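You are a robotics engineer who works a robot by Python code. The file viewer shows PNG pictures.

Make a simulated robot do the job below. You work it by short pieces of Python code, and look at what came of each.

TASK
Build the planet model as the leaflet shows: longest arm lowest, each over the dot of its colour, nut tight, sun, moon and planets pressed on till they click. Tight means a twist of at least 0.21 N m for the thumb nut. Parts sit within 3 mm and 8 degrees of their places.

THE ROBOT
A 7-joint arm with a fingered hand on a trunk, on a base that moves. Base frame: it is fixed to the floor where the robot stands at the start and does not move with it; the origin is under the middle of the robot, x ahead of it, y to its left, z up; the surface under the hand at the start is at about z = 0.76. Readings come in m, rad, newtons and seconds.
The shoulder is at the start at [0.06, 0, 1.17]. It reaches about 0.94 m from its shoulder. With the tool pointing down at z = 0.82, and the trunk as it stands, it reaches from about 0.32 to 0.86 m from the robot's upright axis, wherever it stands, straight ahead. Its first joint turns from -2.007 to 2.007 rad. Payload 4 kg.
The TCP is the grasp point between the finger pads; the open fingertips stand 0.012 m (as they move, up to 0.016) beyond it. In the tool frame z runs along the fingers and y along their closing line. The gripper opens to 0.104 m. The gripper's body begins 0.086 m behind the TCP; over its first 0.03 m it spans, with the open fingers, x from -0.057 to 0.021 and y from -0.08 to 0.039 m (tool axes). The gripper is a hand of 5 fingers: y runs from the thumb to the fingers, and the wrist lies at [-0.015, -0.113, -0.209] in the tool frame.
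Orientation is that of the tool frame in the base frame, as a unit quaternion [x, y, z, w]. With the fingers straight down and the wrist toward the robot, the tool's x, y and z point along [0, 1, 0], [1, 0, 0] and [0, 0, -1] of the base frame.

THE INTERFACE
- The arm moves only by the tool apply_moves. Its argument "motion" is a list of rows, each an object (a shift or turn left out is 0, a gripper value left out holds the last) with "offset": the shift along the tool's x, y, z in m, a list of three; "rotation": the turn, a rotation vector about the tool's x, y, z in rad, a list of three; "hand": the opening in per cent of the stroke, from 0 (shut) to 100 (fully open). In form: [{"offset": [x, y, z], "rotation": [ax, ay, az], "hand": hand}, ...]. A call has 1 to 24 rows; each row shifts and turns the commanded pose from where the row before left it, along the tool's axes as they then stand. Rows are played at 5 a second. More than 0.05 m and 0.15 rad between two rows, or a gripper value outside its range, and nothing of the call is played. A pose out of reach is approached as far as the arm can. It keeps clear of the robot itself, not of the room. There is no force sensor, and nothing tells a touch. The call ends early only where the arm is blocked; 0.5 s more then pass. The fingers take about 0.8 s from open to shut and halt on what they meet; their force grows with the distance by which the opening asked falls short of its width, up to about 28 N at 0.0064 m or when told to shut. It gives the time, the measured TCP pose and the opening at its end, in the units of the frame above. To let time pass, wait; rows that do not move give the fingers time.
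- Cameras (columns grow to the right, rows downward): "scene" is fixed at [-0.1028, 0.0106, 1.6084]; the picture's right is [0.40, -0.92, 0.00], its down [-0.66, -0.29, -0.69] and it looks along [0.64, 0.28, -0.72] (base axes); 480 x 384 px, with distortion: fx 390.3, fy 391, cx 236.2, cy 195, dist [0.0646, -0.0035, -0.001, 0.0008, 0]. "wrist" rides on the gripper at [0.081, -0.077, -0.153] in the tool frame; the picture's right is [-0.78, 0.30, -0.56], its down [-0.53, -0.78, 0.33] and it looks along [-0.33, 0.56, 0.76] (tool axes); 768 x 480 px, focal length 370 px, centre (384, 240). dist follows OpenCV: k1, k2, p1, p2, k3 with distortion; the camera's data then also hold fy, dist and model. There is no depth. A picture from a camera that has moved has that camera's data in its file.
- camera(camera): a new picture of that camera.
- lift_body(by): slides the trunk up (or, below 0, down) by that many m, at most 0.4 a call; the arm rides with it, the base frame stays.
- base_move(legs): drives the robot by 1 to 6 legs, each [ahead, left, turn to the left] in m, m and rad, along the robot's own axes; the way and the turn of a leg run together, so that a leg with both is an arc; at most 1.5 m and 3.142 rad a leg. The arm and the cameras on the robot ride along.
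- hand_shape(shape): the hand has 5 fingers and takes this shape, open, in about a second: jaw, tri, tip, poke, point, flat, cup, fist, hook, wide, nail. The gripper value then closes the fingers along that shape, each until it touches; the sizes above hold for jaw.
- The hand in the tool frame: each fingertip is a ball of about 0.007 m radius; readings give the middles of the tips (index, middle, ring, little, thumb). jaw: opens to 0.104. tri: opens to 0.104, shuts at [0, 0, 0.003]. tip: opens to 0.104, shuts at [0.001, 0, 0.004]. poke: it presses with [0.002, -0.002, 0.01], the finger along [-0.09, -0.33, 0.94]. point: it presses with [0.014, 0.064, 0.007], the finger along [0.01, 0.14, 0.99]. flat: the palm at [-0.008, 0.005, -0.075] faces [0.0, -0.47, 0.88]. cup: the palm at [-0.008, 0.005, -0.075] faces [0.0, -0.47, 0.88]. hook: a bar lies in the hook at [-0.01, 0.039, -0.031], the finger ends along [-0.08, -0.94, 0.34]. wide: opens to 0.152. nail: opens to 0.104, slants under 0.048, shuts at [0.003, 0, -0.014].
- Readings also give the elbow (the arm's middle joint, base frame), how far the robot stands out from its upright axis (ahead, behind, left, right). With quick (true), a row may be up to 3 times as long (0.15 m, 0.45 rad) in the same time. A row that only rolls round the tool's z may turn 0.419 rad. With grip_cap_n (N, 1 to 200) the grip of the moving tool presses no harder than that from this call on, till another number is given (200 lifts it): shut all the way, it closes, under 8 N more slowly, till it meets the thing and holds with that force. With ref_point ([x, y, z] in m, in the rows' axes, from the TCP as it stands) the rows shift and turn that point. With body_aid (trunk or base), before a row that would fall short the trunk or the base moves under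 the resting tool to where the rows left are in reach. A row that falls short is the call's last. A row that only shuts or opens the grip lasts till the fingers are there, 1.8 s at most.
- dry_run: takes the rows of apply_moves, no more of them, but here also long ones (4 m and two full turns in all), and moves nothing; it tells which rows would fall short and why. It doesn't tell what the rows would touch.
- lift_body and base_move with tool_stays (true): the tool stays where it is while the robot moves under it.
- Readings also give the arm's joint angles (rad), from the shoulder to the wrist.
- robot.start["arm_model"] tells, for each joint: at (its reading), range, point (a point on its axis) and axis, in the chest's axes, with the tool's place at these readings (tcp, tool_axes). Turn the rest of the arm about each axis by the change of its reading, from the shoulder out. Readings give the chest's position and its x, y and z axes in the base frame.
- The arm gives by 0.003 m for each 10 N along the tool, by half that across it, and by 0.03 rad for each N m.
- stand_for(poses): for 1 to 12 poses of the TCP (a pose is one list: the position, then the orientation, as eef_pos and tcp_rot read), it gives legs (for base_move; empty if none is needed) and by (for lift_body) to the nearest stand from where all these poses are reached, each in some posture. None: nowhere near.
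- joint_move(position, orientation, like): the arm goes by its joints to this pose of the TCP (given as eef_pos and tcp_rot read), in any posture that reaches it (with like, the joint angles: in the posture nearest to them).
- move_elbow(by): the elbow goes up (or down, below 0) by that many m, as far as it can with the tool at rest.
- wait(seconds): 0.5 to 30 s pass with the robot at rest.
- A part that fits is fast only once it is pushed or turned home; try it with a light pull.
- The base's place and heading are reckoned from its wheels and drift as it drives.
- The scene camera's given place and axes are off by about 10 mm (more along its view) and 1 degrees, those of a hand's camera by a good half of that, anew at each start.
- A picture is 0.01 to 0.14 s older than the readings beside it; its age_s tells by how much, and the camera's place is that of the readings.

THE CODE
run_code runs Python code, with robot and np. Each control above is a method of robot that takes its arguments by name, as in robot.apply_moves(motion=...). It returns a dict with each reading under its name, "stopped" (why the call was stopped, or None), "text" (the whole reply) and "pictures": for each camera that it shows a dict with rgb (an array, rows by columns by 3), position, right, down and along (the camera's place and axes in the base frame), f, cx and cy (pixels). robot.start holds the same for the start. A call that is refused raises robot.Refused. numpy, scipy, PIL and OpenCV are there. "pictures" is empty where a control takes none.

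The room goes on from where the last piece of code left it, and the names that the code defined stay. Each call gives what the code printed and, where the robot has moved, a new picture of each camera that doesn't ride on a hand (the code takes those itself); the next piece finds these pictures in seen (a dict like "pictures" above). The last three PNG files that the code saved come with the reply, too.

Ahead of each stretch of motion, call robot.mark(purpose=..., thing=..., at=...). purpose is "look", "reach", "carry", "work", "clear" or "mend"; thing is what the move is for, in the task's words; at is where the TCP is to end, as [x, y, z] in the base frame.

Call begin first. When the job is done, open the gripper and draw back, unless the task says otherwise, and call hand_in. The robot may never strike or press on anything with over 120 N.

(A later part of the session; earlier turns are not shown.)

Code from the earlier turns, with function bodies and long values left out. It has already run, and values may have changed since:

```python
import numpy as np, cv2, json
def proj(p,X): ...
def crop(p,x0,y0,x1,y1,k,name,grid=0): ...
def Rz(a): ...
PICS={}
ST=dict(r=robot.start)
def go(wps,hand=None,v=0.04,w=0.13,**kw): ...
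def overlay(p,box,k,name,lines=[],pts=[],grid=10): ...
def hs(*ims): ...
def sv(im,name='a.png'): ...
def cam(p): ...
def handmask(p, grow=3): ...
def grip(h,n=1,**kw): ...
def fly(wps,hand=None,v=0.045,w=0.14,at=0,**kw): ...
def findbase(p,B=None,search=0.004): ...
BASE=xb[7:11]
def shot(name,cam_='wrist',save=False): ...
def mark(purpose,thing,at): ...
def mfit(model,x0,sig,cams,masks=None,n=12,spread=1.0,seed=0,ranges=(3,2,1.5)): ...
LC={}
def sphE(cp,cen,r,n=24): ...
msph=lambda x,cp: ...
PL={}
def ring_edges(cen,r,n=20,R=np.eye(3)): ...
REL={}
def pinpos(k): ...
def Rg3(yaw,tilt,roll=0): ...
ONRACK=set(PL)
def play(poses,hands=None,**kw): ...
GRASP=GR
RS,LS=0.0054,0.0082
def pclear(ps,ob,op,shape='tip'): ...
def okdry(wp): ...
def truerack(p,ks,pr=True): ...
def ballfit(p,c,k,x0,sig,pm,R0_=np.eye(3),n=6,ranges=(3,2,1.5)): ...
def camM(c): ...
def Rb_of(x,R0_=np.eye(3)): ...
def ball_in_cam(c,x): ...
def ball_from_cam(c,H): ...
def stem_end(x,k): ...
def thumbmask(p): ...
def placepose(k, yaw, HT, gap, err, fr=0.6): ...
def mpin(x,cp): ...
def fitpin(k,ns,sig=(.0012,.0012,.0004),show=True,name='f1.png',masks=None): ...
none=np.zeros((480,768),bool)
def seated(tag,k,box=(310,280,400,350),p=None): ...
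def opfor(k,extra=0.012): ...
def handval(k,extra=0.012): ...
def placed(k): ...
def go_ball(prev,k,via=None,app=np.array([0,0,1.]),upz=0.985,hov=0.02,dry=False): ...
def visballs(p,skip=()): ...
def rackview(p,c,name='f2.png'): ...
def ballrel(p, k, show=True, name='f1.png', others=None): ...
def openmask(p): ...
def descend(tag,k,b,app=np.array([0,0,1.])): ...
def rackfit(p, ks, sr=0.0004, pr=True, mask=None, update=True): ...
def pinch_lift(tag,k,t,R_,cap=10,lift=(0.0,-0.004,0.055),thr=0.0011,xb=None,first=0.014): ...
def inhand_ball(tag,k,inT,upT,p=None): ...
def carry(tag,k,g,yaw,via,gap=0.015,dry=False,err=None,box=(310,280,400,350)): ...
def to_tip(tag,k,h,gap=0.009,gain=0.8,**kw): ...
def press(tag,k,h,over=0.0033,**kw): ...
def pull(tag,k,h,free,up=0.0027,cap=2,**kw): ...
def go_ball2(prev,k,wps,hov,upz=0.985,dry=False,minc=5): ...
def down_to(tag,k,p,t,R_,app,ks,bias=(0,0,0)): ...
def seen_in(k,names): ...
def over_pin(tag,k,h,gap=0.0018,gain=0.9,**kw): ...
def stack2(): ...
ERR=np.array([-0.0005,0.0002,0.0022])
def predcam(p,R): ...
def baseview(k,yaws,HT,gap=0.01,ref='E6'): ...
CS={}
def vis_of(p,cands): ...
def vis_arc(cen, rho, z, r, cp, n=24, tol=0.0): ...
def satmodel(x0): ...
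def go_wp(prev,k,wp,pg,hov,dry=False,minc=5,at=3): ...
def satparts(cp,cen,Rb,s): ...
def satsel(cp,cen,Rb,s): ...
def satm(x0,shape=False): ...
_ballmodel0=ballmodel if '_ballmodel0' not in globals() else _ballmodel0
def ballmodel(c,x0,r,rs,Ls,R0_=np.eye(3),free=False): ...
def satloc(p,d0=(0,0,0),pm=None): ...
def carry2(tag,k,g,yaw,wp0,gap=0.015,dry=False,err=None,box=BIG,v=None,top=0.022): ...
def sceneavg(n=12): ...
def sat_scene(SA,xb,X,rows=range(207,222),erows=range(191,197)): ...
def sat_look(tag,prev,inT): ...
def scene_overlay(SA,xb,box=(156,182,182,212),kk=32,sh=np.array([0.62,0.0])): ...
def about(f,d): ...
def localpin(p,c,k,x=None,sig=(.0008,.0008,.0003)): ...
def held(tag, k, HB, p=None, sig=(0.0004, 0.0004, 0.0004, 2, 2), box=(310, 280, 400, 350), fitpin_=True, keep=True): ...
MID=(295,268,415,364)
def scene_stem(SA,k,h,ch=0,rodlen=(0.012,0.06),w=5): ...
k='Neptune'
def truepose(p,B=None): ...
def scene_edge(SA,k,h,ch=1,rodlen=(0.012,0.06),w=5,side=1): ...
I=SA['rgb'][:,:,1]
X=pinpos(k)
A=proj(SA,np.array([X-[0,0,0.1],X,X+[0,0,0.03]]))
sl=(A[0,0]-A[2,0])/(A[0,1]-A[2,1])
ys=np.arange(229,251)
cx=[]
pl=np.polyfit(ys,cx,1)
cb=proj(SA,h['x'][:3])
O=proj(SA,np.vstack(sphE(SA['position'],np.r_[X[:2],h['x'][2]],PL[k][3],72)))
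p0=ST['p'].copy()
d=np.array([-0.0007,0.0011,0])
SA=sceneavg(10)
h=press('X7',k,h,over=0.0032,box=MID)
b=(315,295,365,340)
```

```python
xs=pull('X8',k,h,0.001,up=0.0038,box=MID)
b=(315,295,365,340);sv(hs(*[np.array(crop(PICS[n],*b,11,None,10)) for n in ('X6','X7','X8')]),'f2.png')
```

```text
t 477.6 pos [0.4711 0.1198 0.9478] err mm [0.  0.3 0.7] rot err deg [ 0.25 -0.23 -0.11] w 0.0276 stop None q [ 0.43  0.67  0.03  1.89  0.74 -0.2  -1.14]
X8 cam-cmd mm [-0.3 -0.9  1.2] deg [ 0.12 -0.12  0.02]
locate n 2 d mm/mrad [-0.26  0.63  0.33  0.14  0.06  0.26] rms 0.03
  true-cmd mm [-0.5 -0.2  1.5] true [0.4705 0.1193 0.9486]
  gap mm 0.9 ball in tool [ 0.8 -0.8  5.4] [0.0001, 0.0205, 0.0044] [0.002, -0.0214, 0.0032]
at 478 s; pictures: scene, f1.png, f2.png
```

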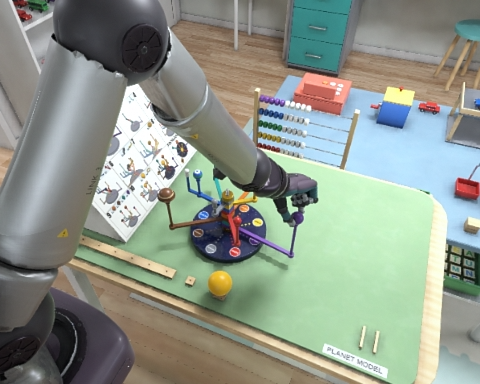

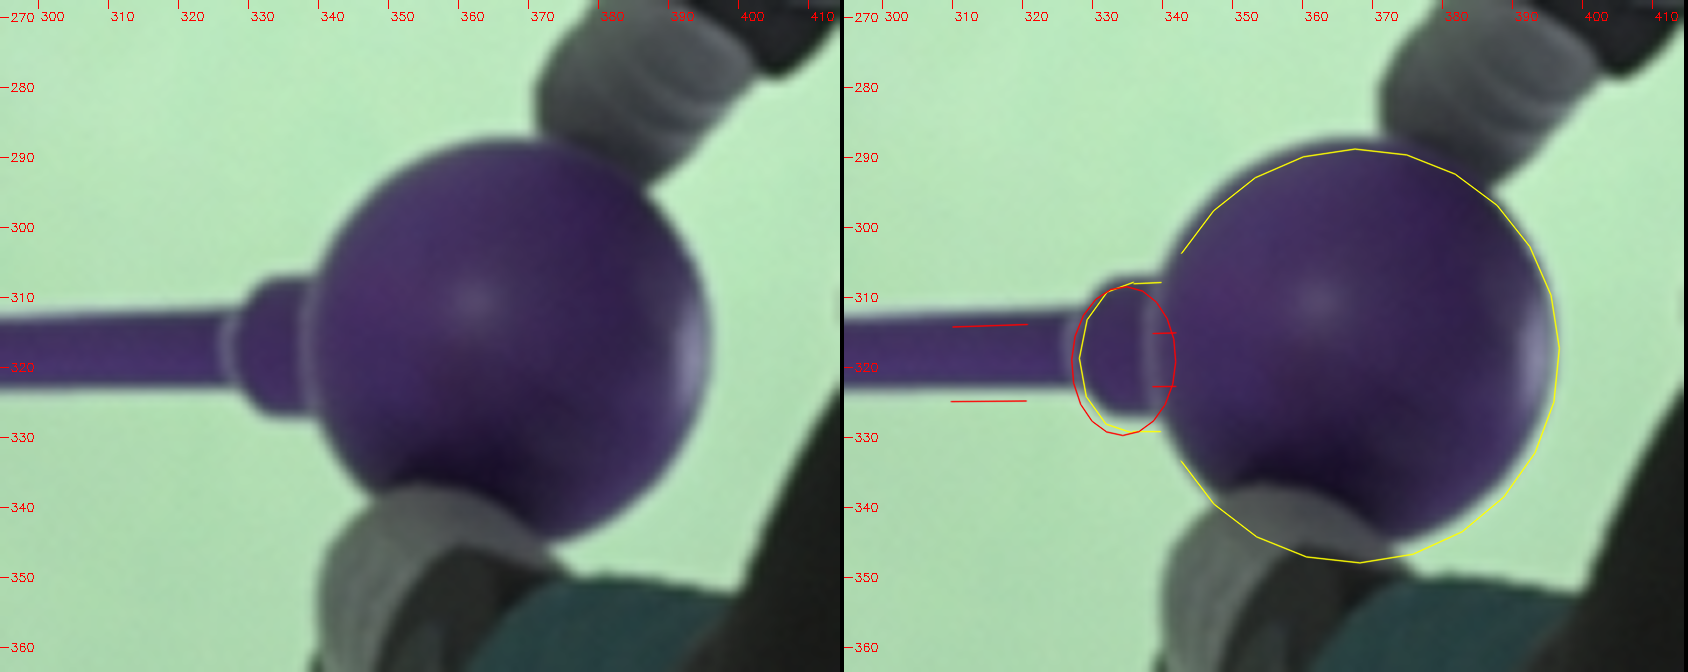

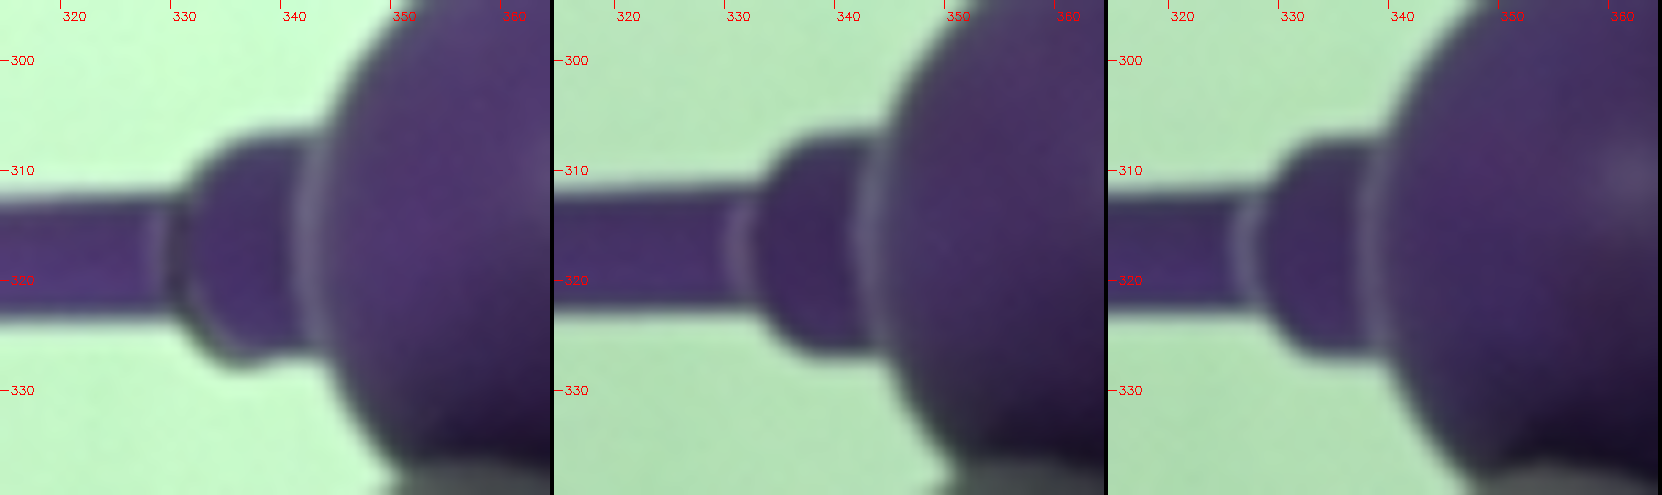

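```python
REL['Neptune']=REL['Neptune']+Rz(-BASE[3])@np.array([0.0009,0.0003,0])
def views_of(X,tmin=0,dmax=0.45,names=None):
    nm=[]
    for n,p in PICS.items():
        if 'r' not in p or p['rgb'].shape[1]!=768 or p['r']['time']<tmin: continue
        c_=LC.get(n) or cam(p);v=X-c_['position'];d=v@c_['along']
        if d<0.05 or np.linalg.norm(v)>dmax: continue
        u=proj(c_,X)
        if 20<u[0]<748 and 20<u[1]<460 and not handmask(p,2)[int(u[1]),int(u[0])]: nm.append((n,round(float(d),3),tuple(u.round().astype(int).tolist()),round(float(np.degrees(np.arcsin(-v[2]/np.linalg.norm(v)))))))
    return nm
print(PL['sun']);vs=views_of(np.r_[PL['sun'][:2],0.785]);print(vs)
vt=views_of(np.r_[BASE[:2],0.928],tmin=325,dmax=0.3); print(vt)
```

```text
[0.3221 0.2432 0.8161 0.028 ]
[('A2', 0.281, (95, 143), 59), ('B1', 0.309, (526, 458), 37), ('E1', 0.318, (468, 432), 25), ('G3', 0.273, (42, 371), 64), ('G4', 0.253, (31, 373), 62), ('N4', 0.398, (295, 155), 51), ('N5', 0.391, (299, 151), 50), ('N6', 0.387, (301, 147), 50), ('N7', 0.385, (303, 146), 49), ('N8', 0.381, (305, 142), 49), ('N9_0', 0.38, (306, 143), 49), ('N9_1', 0.374, (307, 140), 48), ('N9_2', 0.372, (310, 137), 48), ('N9_3', 0.371, (310, 137), 48), ('N9_4', 0.369, (311, 136), 47), ('N12', 0.416, (447, 268), 43), ('N13', 0.368, (310, 135), 47), ('N14_0', 0.278, (135, 118), 55), ('N14_5', 0.348, (471, 445), 44), ('N14_8', 0.404, (386, 183), 44), ('N14_9', 0.374, (325, 141), 46), ('N15', 0.354, (284, 126), 48), ('N15b', 0.355, (283, 126), 48), ('N16_0', 0.265, (104, 127), 56), ('N16_5', 0.343, (469, 454), 45), ('N16_7', 0.408, (399, 196), 44), ('N16_8', 0.356, (291, 127), 48), ('N17', 0.358, (291, 128), 48), ('N17b', 0.359, (290, 128), 48), ('N18_0', 0.271, (117, 124), 56), ('M4', 0.266, (364, 384), 40), ('E2',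 0.305, (491, 433), 22), ('R4', 0.244, (143, 451), 62), ('R5', 0.241, (149, 454), 61), ('R6', 0.236, (154, 458), 60), ('R7', 0.234, (156, 459), 60), ('R8', 0.236, (155, 457), 60), ('U2', 0.314, (387, 402), 37), ('X0', 0.358, (472, 438), 25), ('X1', 0.336, (509, 451), 20), ('X2', 0.365, (446, 433), 28)]
[('M1', 0.229, (623, 81), 1), ('M2', 0.218, (662, 65), -3), ('M3', 0.216, (665, 63), -3), ('M4', 0.247, (564, 107), 8), ('V4', 0.136, (231, 378), 46), ('V5', 0.131, (246, 387), 44), ('V6', 0.129, (257, 384), 42), ('V7', 0.127, (266, 387), 41), ('V8', 0.128, (262, 386), 42), ('R4', 0.19, (289, 119), 44), ('R5', 0.186, (299, 117), 42), ('R6', 0.181, (310, 112), 41), ('R7', 0.179, (313, 110), 40), ('R8', 0.181, (311, 112), 40)]
at 478 s; pictures: none, as the robot has not moved
```

```python
ims=[]
for n in ('E1','E2','X0','X1'):
    ks_=vis_of(PICS[n],['sun','Neptune']+(['Jupiter'] if n[0]=='E' else []));c_=rackfit(PICS[n],ks_,sr=0.0002,update=False,pr=False)[0];CS[n]=c_
    u=proj(c_,np.r_[PL['sun'][:2],0.787]).astype(int);w=26;u=np.clip(u,[w,w],[768-w,480-w])
    ims.append(overlay(c_,(u[0]-w,u[1]-w,u[0]+w,u[1]+w),9,None,ring_edges(np.r_[PL['sun'][:2],0.778],0.008),pts=[np.r_[PL['sun'][:2],z] for z in (0.778,0.788)],grid=0))
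r1=hs(*ims);ims=[]
for n in ('M1','M2','V4','R4'):
    c_=LC.get(n) or cam(PICS[n]);u=proj(c_,np.r_[BASE[:2],0.924]).astype(int);w=39 if n!='V4' else 52;u=np.clip(u,[w,w],[768-w,480-w])
    ims.append(cv2.resize(np.array(overlay(c_,(u[0]-w,u[1]-w,u[0]+w,u[1]+w),6,None,[],pts=[np.r_[BASE[:2],z] for z in (0.9145,0.924,0.934)],grid=0)),(468,468)))
r2=hs(*ims);sv(r1,'f1.png');sv(r2,'f2.png')
```

```text
at 478 s; pictures: f1.png, f2.png
```

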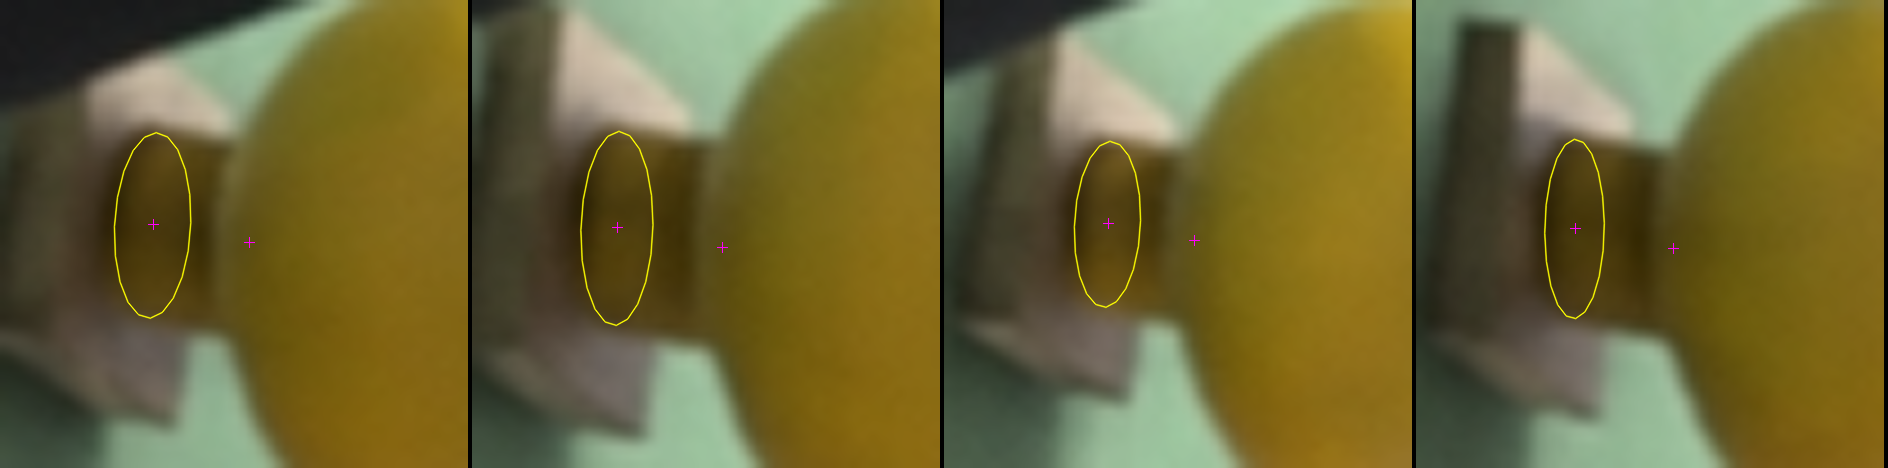

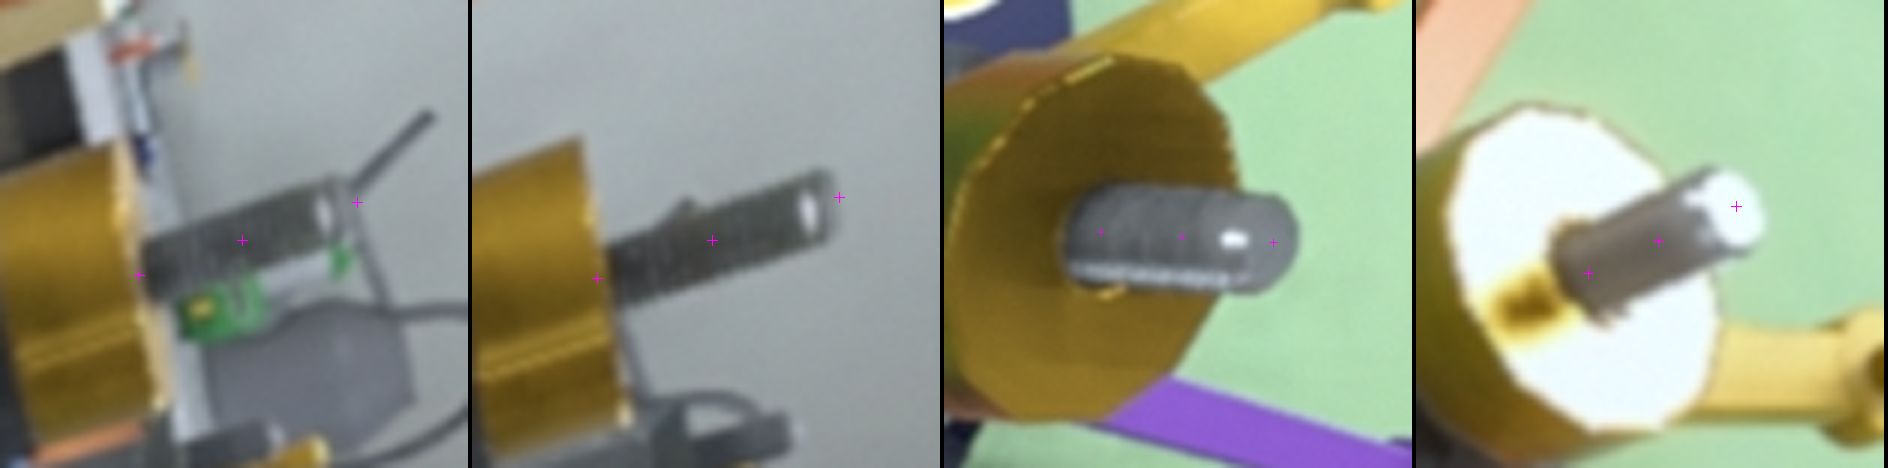

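```python
mpin0=mpin if 'mpin0' not in globals() else mpin0;RS0,LS0=0.0056,0.0082
def mstud(x,cp):
    X=np.array(x[:3]);d=cp-X;a0=np.arctan2(d[1],d[0]);E=[]
    for s in (1,-1):
        o=0.004*np.array([np.cos(a0+s*np.pi/2),np.sin(a0+s*np.pi/2),0])
        for z0 in (0.0015,0.0055,0.0095,0.0135): E.append(np.array([X+o-[0,0,z0],X+o-[0,0,z0+0.004]]))
    el=np.arctan2(d[2],np.hypot(d[0],d[1]));rr,dz=(0.004,0.001) if el>np.radians(50) else (0.0033,0.0)
    a=a0+np.pi+np.radians(np.linspace(-45,45,4));A=X+np.stack([rr*np.cos(a),rr*np.sin(a),np.full(4,-dz)],1)
    return E+[A[i:i+2] for i in range(3)]
ns=['V4','V7','R4','R6','M1'];cs=[LC[n] for n in ns]
xst=mfit(mstud,np.r_[BASE[:2],0.9337],[.0006,.0006,.0006],cs,masks=[none]*5,n=8,ranges=(3,2,1.5));print((xst-np.r_[BASE[:2],0])*1e3)
ims=[]
for n,c_ in zip(ns,cs):
    u=proj(c_,xst-[0,0,0.007]).astype(int);w=30;ims.append(overlay(c_,(u[0]-w,u[1]-w,u[0]+w,u[1]+w),6,None,mstud(xst,c_['position']),grid=0))
sv(hs(*ims),'f1.png')
k='sun';GRASP[k]=(0,-24,0);PSUN=np.array([0.0008,-0.0002,0.0075]);Rg=Rg3(*GRASP[k]);pg=PL[k][:3]-Rg@PSUN-ERR;hov=np.array([0,0,0.05])
wpO=[(np.r_[ST['p'][:2],0.98],None),(np.array([0.36,0.17,0.975]),Rg),(pg+[0,-0.008,0.09],Rg),(pg+hov,Rg)]
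go_wp('Neptune',k,wpO,pg,hov,dry=True,at=2)
```

```text
scores [59, 59, 59, 59, 59]
fit [0.5007 0.3001 0.9334] sd [0.     0.0001 0.0001] med 0.25 86
[ -0.0645  -0.2388 933.411 ]
8 [(15, 'index', 'Neptune_on', 0), (23, 'index', 'Mars_on', 4), (27, 'index', 'Mars_on', 3)] ([(166, 'Saturn_on', 8), (166, 'Saturn_on', 8)], 'joint margin', np.float64(0.21), array([ 0.48,  1.02,  0.27,  2.35,  0.32, -1.02, -0.86])) down [[(35, 'index', 'Mars_rod')], [(35, 'index', 'Mars_rod')], [(36, 'index', 'Mars_rod')]] lift [(39, 'index', 'Mars_rod')]
at 478 s; pictures: scene, f1.png
```

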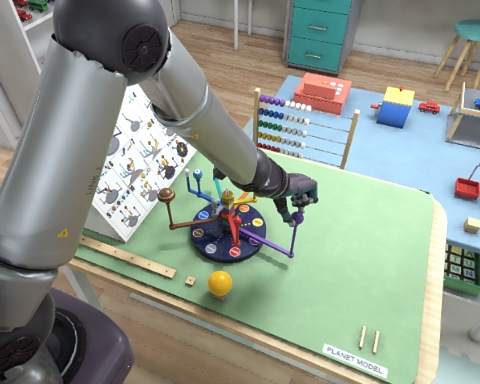

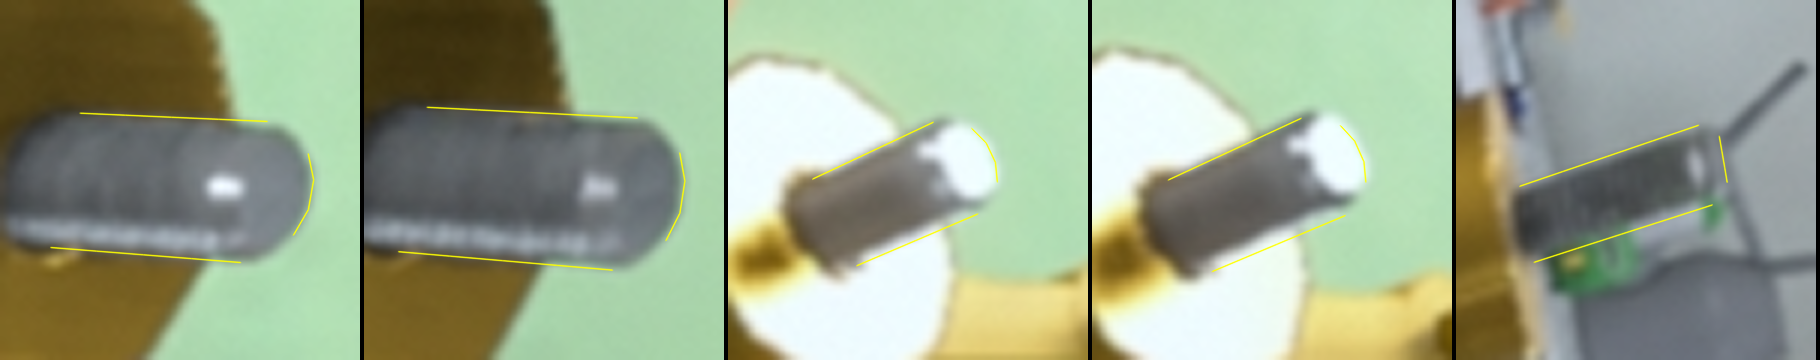

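```python
SREF0=sceneavg(12)
go_wp('Neptune',k,wpO,pg,hov,at=2)
P=shot('O0');c,t,R_=rackfit(P,['sun'],sr=0.0002,update=False);rackview(P,c);print((R_.T@(PL[k][:3]-t)*1e3).round(1),len(findbase(P)))
if len(findbase(P))>=4:
    c2,t2,R2=truepose(P);xsun=mfit(msph,PL[k],[.0015,.0015,.001,.0003],[c2],masks=[handmask(P,0)],n=5);print(xsun)
```

```text
8 [(15, 'index', 'Neptune_on', 0), (23, 'index', 'Mars_on', 4), (27, 'index', 'Mars_on', 3)] ([(166, 'Saturn_on', 8), (166, 'Saturn_on', 8)], 'joint margin', np.float64(0.21), array([ 0.48,  1.02,  0.27,  2.35,  0.32, -1.02, -0.86])) down [[(35, 'index', 'Mars_rod')], [(35, 'index', 'Mars_rod')], [(36, 'index', 'Mars_rod')]] lift [(39, 'index', 'Mars_rod')]
t 479.0 pos [0.4713 0.1194 0.9482] err mm [ 0.2 -0.1  1.1] rot err deg [ 0.25 -0.23 -0.11] w 0.0392 stop None q [ 0.43  0.67  0.03  1.89  0.74 -0.2  -1.14]
t 481.2 pos [0.3226 0.245  0.872 ] err mm [-0.2 -0.3  0.9] rot err deg [-0.   -0.14 -0.06] w 0.0653 stop None q [ 0.54  0.82  0.34  2.43  0.39 -0.91 -0.92]
O0 cam-cmd mm [1.4 0.3 0.2] deg [0.07 0.07 0.13]
rackfit d [-1.8  0.9  0.5  0.1  0.1 -0. ] radii {'sun': np.float64(27.7)} true-cmd [-0.4  1.2  0.7]
[19.5 -0.3 52.2] 15
locate n 15 d mm/mrad [-0.68  0.62  1.2   0.81  0.21 -0.84] rms 0.2
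  true-cmd mm [0.6 1.  1.2] true [0.3234 0.2463 0.8723]
scores [78, 78, 77, 76, 66]
fit [0.3233 0.2425 0.8161 0.0277] sd [0.0002 0.0003 0.0004 0.0001] med 0.19 102
[0.3233 0.2425 0.8161 0.0277]
at 481 s; pictures: scene, f2.png
```

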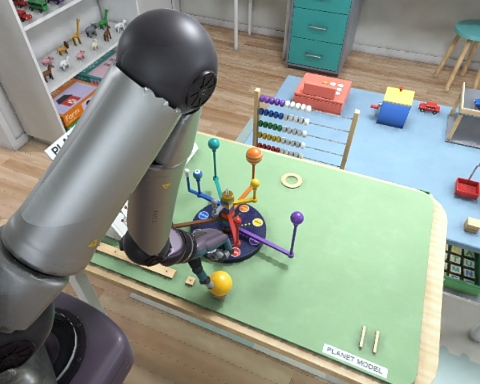

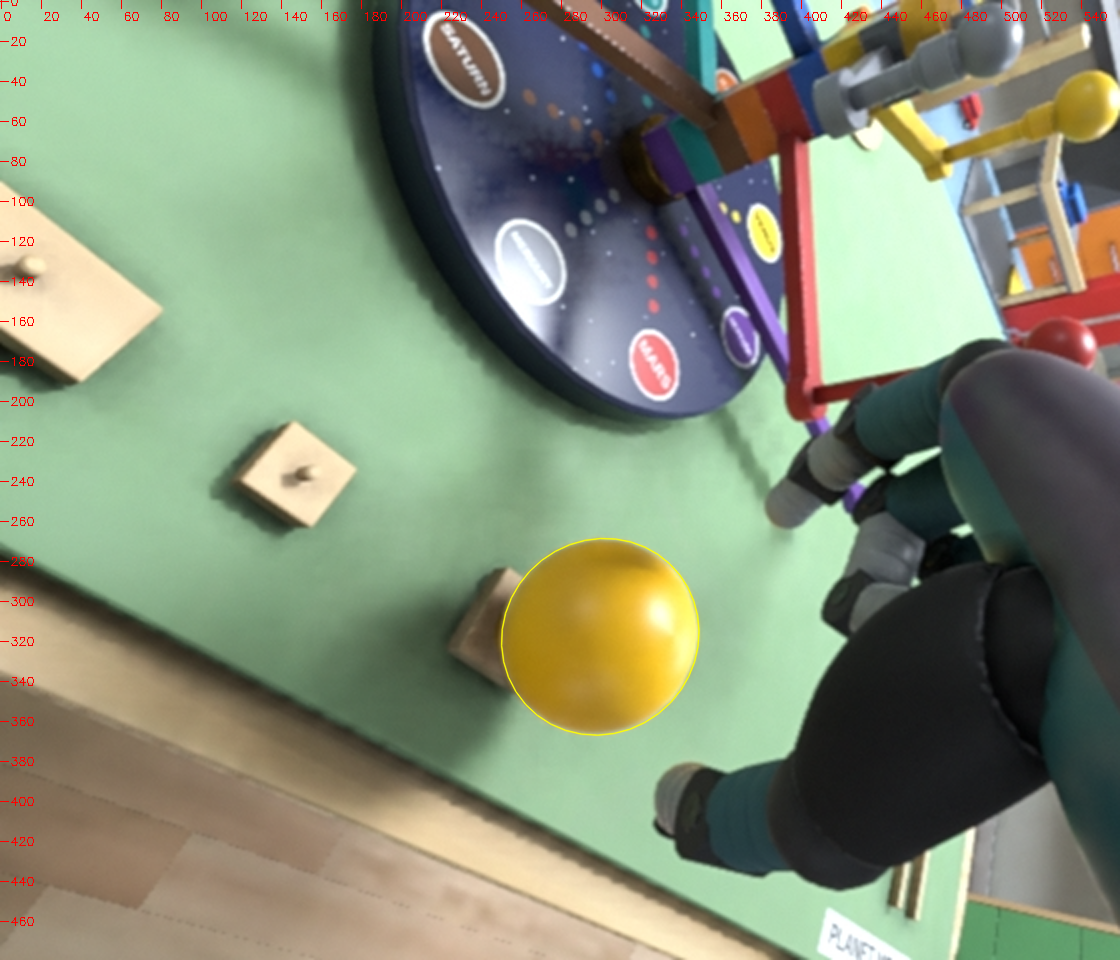

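```python
LC['O0']=c2;ns=['O0','R4','N14_0','N16_7','N17','N4']
ns=[n for n in ns if n in LC];xsun=mfit(msph,xsun,[.0015,.0015,.001,.0003],[LC[n] for n in ns],masks=[handmask(PICS[n],0) for n in ns],n=5);print(xsun*1e3)
ims=[]
for n in ns:
    c_=LC[n];d=(xsun[:3]-c_['position'])@c_['along'];u=proj(c_,xsun[:3]);w=int(0.04*370/d);u=np.clip(u.astype(int),[w,w],[768-w,480-w]);ims.append(cv2.resize(np.array(overlay(c_,(u[0]-w,u[1]-w,u[0]+w,u[1]+w),5,None,msph(xsun,c_['position']),grid=0)),(500,500)))
sv(np.vstack([np.hstack(ims[i:i+3]) for i in (0,3)]),'f1.png')
```

```text
scores [281, 281, 280, 280, 280]
fit [0.3226 0.243  0.8166 0.0279] sd [0. 0. 0. 0.] med 0.28 409
[322.6306 243.0242 816.5782  27.9273]
at 481 s; pictures: f1.png
```

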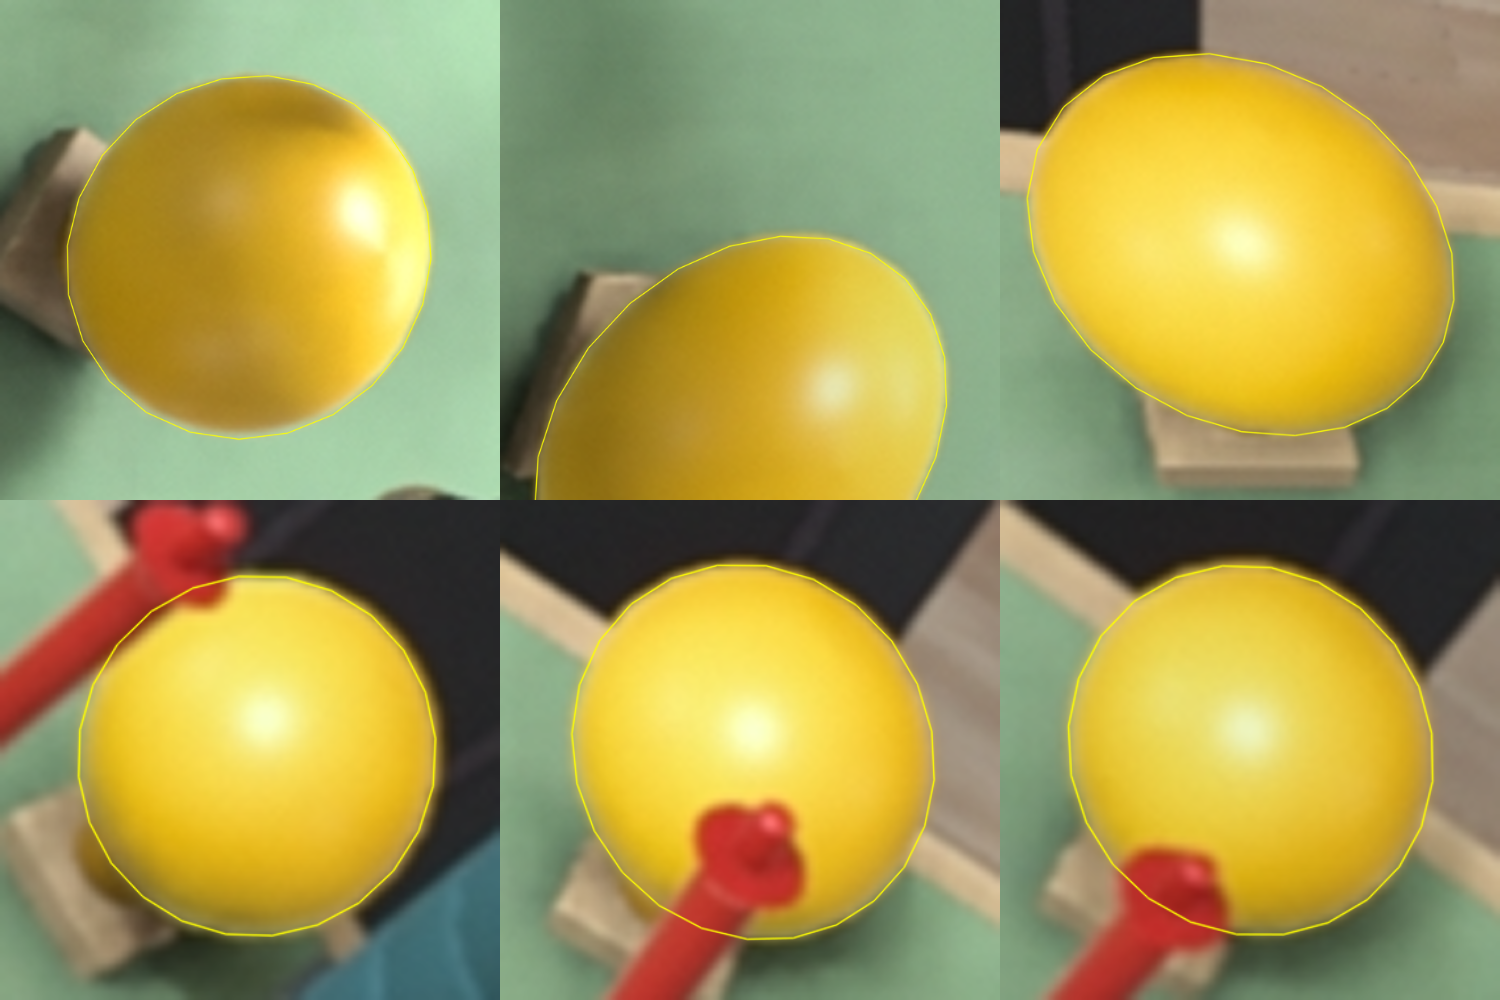

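```python
PL[k][:]=[0.3226,0.2430,0.8165,0.0279];Rg=ST['R'];e0=t2-P['cp']+np.array([0.0002,-0.0002,0.0005]);pg=PL[k][:3]-R2@PSUN-e0
go([(pg+[0,0,0.009],Rg,0.016),(pg,Rg,0.005)])
P2=shot('O1');c,t,R_=truepose(P2);LC['O1']=c;print('ball in tool',(R_.T@(PL[k][:3]-t)*1e3).round(1))
RS,LS=0.0084,0.0106
x0=np.r_[PL[k][:3],0,0,RS,PL[k][3]+LS];m=_ballmodel0(c,x0,PL[k][3],RS,PL[k][3]+LS,free=True);xo=mfit(m,x0,[.0007,.0007,.0007,.2,.2,.0005,.001],[c],masks=[thumbmask(P2)],n=8);print((xo-x0)*1e3)
ft=np.array(P2['r']['fingertips']);b=(280,235,450,395);sv(hs(crop(P2,*b,5,None,10),overlay(c,b,5,None,m(xo,c['position']),pts=[t+R_@ft[0],t+R_@ft[4]])),'f1.png');print(ft)
```

```text
t 482.9 pos [0.3215 0.2429 0.8233] err mm [-0.5 -1.6  1.4] rot err deg [-0.   -0.14 -0.06] w 0.0653 stop None q [ 0.53  1.03  0.3   2.36  0.3  -1.03 -0.89]
O1 cam-cmd mm [-1.7 -0.6  0.6] deg [ 0.08  0.02 -0.05]
locate n 16 d mm/mrad [2.06 0.32 1.02 0.39 0.91 0.4 ] rms 0.19
  true-cmd mm [ 0.3 -0.2  1.5] true [0.3223 0.2443 0.8235]
ball in tool [1.6 0.3 6.9]
scores [60, 60, 59, 59, 59]
fit [0.3237 0.2422 0.8152 0.0065 0.0017 0.0085 0.0388] sd [0.0001 0.0001 0.0001 0.099  0.0972 0.0002 0.0003] med 0.19 96
[ 1.097  -0.787  -1.3303  6.5494  1.7342  0.1347  0.254 ]
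[[ 0.0006  0.0399  0.0034]
 [-0.0084 -0.0032 -0.0474]
 [-0.0248 -0.0082 -0.0563]
 [-0.0357 -0.0084 -0.062 ]
 [-0.0012 -0.0412  0.0029]]
at 483 s; pictures: scene, f1.png
```

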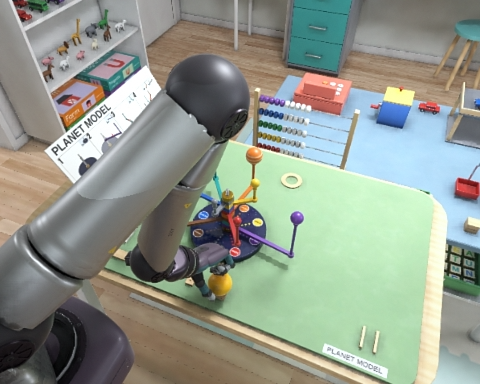

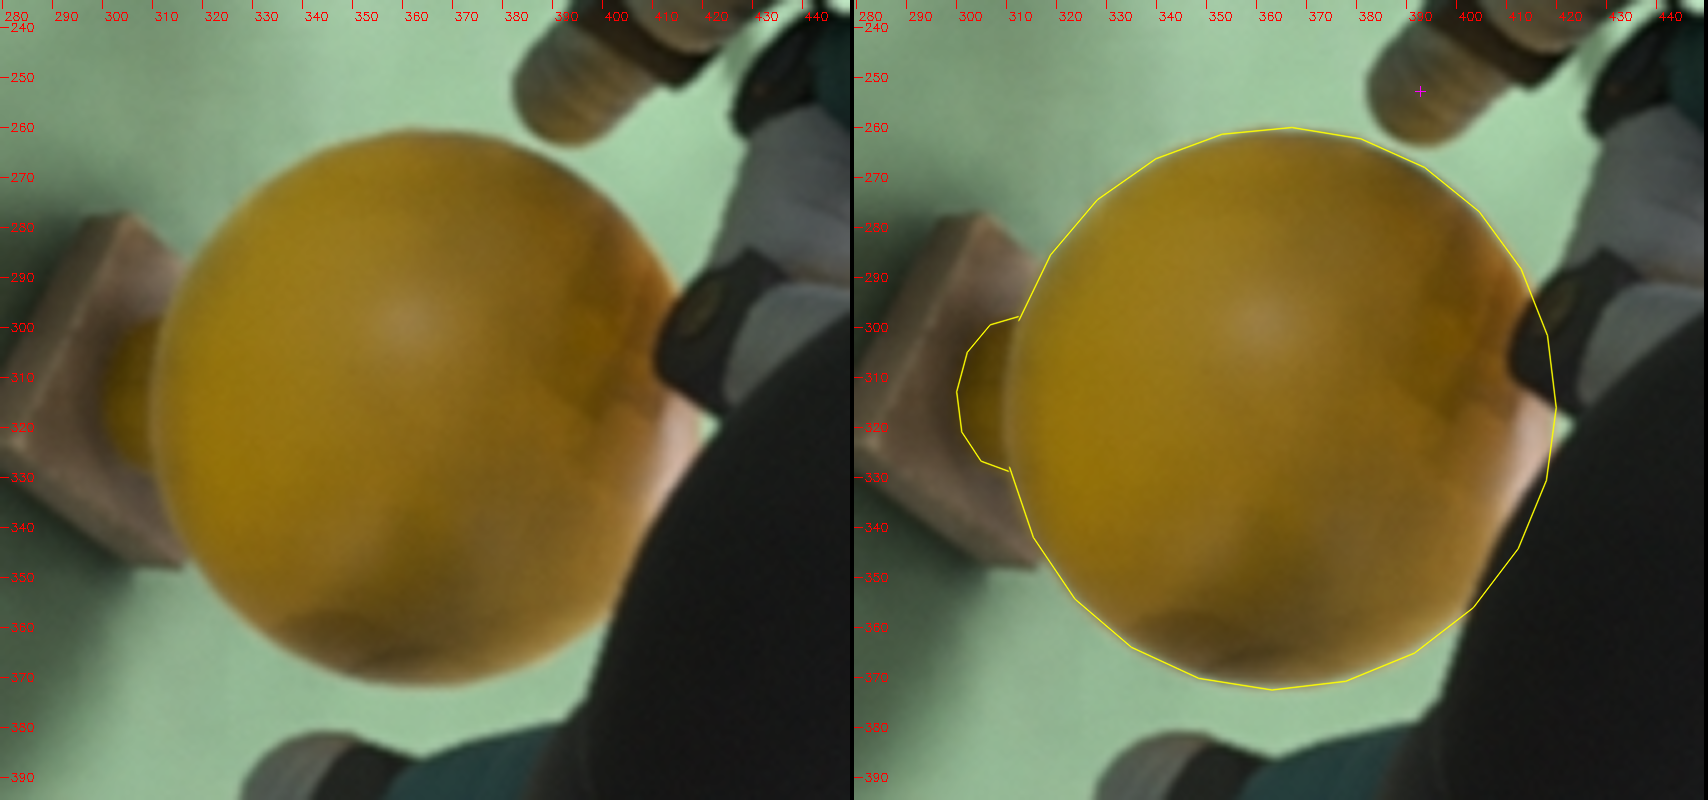

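```python
PL[k][3]=0.02765;LS=0.0385-PL[k][3];RS=0.0084
d_=xo[:3]-c['position'];xb=c['position']+d_*np.linalg.norm(np.array([0.3226,0.2430,0.8165])-c['position'])/np.linalg.norm(d_);inT=R_.T@(xb-t);print(inT*1e3)
_pinpos0=pinpos if '_pinpos0' not in globals() else _pinpos0
STUD=xst-np.r_[BASE[:2],0]
def pinpos(k): return np.r_[BASE[:2],0]+STUD if k=='sun' else _pinpos0(k)
mpin=mstud
grip(0,grip_cap_n=13);print(ST['r']['fingertips'][0],ST['r']['fingertips'][4])
mark('carry','sun',pinpos('sun')+[0,0,0.0385+0.007-0.008])
fly([(ST['p']+[0,0,0.018],None),(ST['p']+[-0.003,0,0.06],None)],v=0.018);ONRACK.discard(k)
g=inhand_ball('O2',k,inT,R_.T@np.array([0,0,1.]))
```

```text
[2.1131 0.7198 6.9474]
t 484.3 pos [0.3217 0.243  0.8235] err mm [-0.3 -1.5  1.6] rot err deg [-0.   -0.14 -0.06] w 0.0483 stop None q [ 0.53  1.03  0.3   2.36  0.3  -1.03 -0.89]
[0.0002, 0.0313, 0.0042] [-0.0001, -0.0331, 0.0029]
t 485.9 pos [0.3172 0.2436 0.8841] err mm [-1.8 -1.   2.2] rot err deg [-0.   -0.14 -0.06] w 0.0484 stop None q [ 0.55  0.78  0.34  2.46  0.39 -0.88 -0.92]
O2 cam-cmd mm [-0.  -1.4  2. ] deg [-0.01  0.05  0.09]
scores [67, 66, 66, 66, 66]
fit [ 0.3185  0.2418  0.8761  0.6543 -0.2898] sd [0.0001 0.0001 0.0002 0.217  0.204 ] med 0.15 83
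in tool [2.1 0.7 6.9] -> [ 2.  -0.5  7.7] tilt [ 0.7 -0.3] [0.0002, 0.0313, 0.0042] [-0.0001, -0.0331, 0.0029]
at 486 s; pictures: scene, f1.png
```

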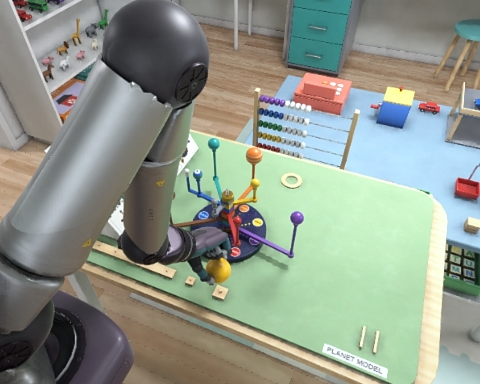

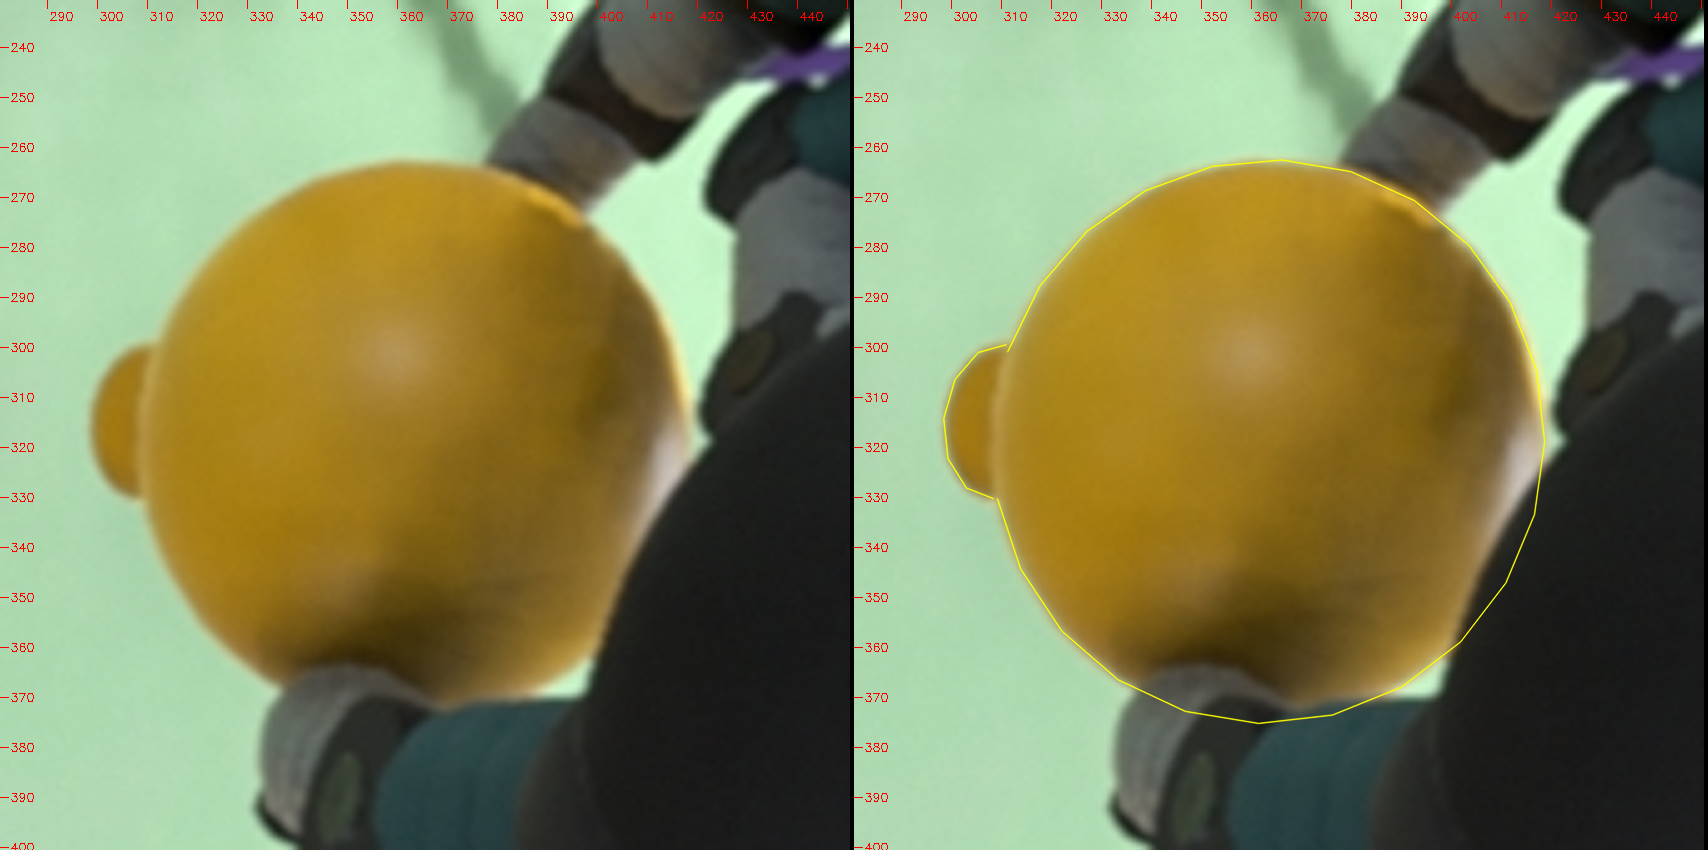

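```python
SUNB=(270,255,425,380)
baseview('sun',[-30,-15,0],g['HT'])
wp0=[((0.325,0.248,0.985),None),((0.39,0.268,1.032),'P')]
ps=carry2('O4',k,g,-15,wp0,gap=0.010,dry=True,top=0.025);print(np.array([a[0] for a in ps]).round(3))
```

```text
-30 vis 24 /24 centre [179. 305.] [(27, 'thumb', 'Mercury_on'), (31, 'index', 'Venus_on')]
-15 vis 24 /24 centre [179. 305.] [(25, 'thumb', 'Mercury_on'), (38, 'index', 'Venus_on')]
0 vis 24 /24 centre [179. 304.] [(27, 'thumb', 'Mercury_on'), (42, 'thumb', 'Mercury_rod')]
9 [(26, 'thumb', 'Mercury_on', 9), (37, 'thumb', 'Mercury_on', 8), (38, 'index', 'Mars_on', 0)] ([(164, 'Saturn_on', 8), (164, 'Saturn_on', 8)], 'joint margin', np.float64(0.17), array([ 0.21,  0.66,  0.39,  1.84,  1.61, -0.75, -1.73])) ball (31, 'Mercury_on', 8) own rod 40 open at pin [(25, 'thumb', 'Mercury_on'), (38, 'index', 'Venus_on')]
[[0.32  0.245 0.904]
 [0.323 0.247 0.945]
 [0.335 0.251 0.983]
 [0.362 0.259 1.011]
 [0.398 0.27  1.024]
 [0.437 0.282 1.024]
 [0.475 0.293 1.016]
 [0.502 0.301 1.002]
 [0.502 0.301 0.988]]
at 486 s; pictures: scene
```

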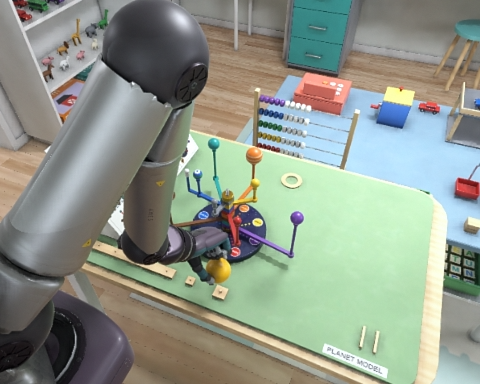

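```python
SREF1=sceneavg(16)
h=carry2('O4',k,g,-15,wp0,gap=0.010,top=0.025,box=SUNB);print(h['err']*1e3)
SA=sceneavg(12);b=(210,160,246,214)
f_=lambda S:cv2.resize(np.clip((S['rgb'][b[1]:b[3],b[0]:b[2]]/255)**0.8*255,0,255).astype(np.uint8),None,fx=16,fy=16,interpolation=cv2.INTER_CUBIC)
sv(np.hstack([f_(SREF0),f_(SREF1),f_(SA)]),'f2.png')
```

```text
9 [(26, 'thumb', 'Mercury_on', 9), (37, 'thumb', 'Mercury_on', 8), (38, 'index', 'Mars_on', 0)] ([(164, 'Saturn_on', 8), (164, 'Saturn_on', 8)], 'joint margin', np.float64(0.17), array([ 0.21,  0.66,  0.39,  1.84,  1.61, -0.75, -1.73])) ball (31, 'Mercury_on', 8) own rod 40 open at pin [(25, 'thumb', 'Mercury_on'), (38, 'index', 'Venus_on')]
t 488.3 pos [0.5003 0.3007 0.9894] err mm [-1.6 -0.2  1.9] rot err deg [-0.01 -0.1  -0.07] w 0.0484 stop None q [ 0.12  0.62  0.27  1.85  1.67 -0.68 -1.74]
O4 cam-cmd mm [-1.3  0.   2.5] deg [ 0.    0.05 -0.03]
locate n 14 d mm/mrad [-0.13  0.24  0.5  -0.34  0.37  1.29] rms 0.18
  true-cmd mm [-1.3  0.3  3. ] true [0.5007 0.3012 0.9905]
  ball in tool [ 1.8 -0.6  7.7] tilt [-0.3 -0. ] size pull 0.2 pin local [0.1 0.  0. ] stem end - flange [-1.2 -0.4 10.8] along/cross 0.1 -1.2 [0.0002, 0.0313, 0.0042] [-0.0001, -0.0331, 0.0029]
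[-1.2609  0.2924  3.0142]
at 488 s; pictures: scene, f1.png, f2.png
```

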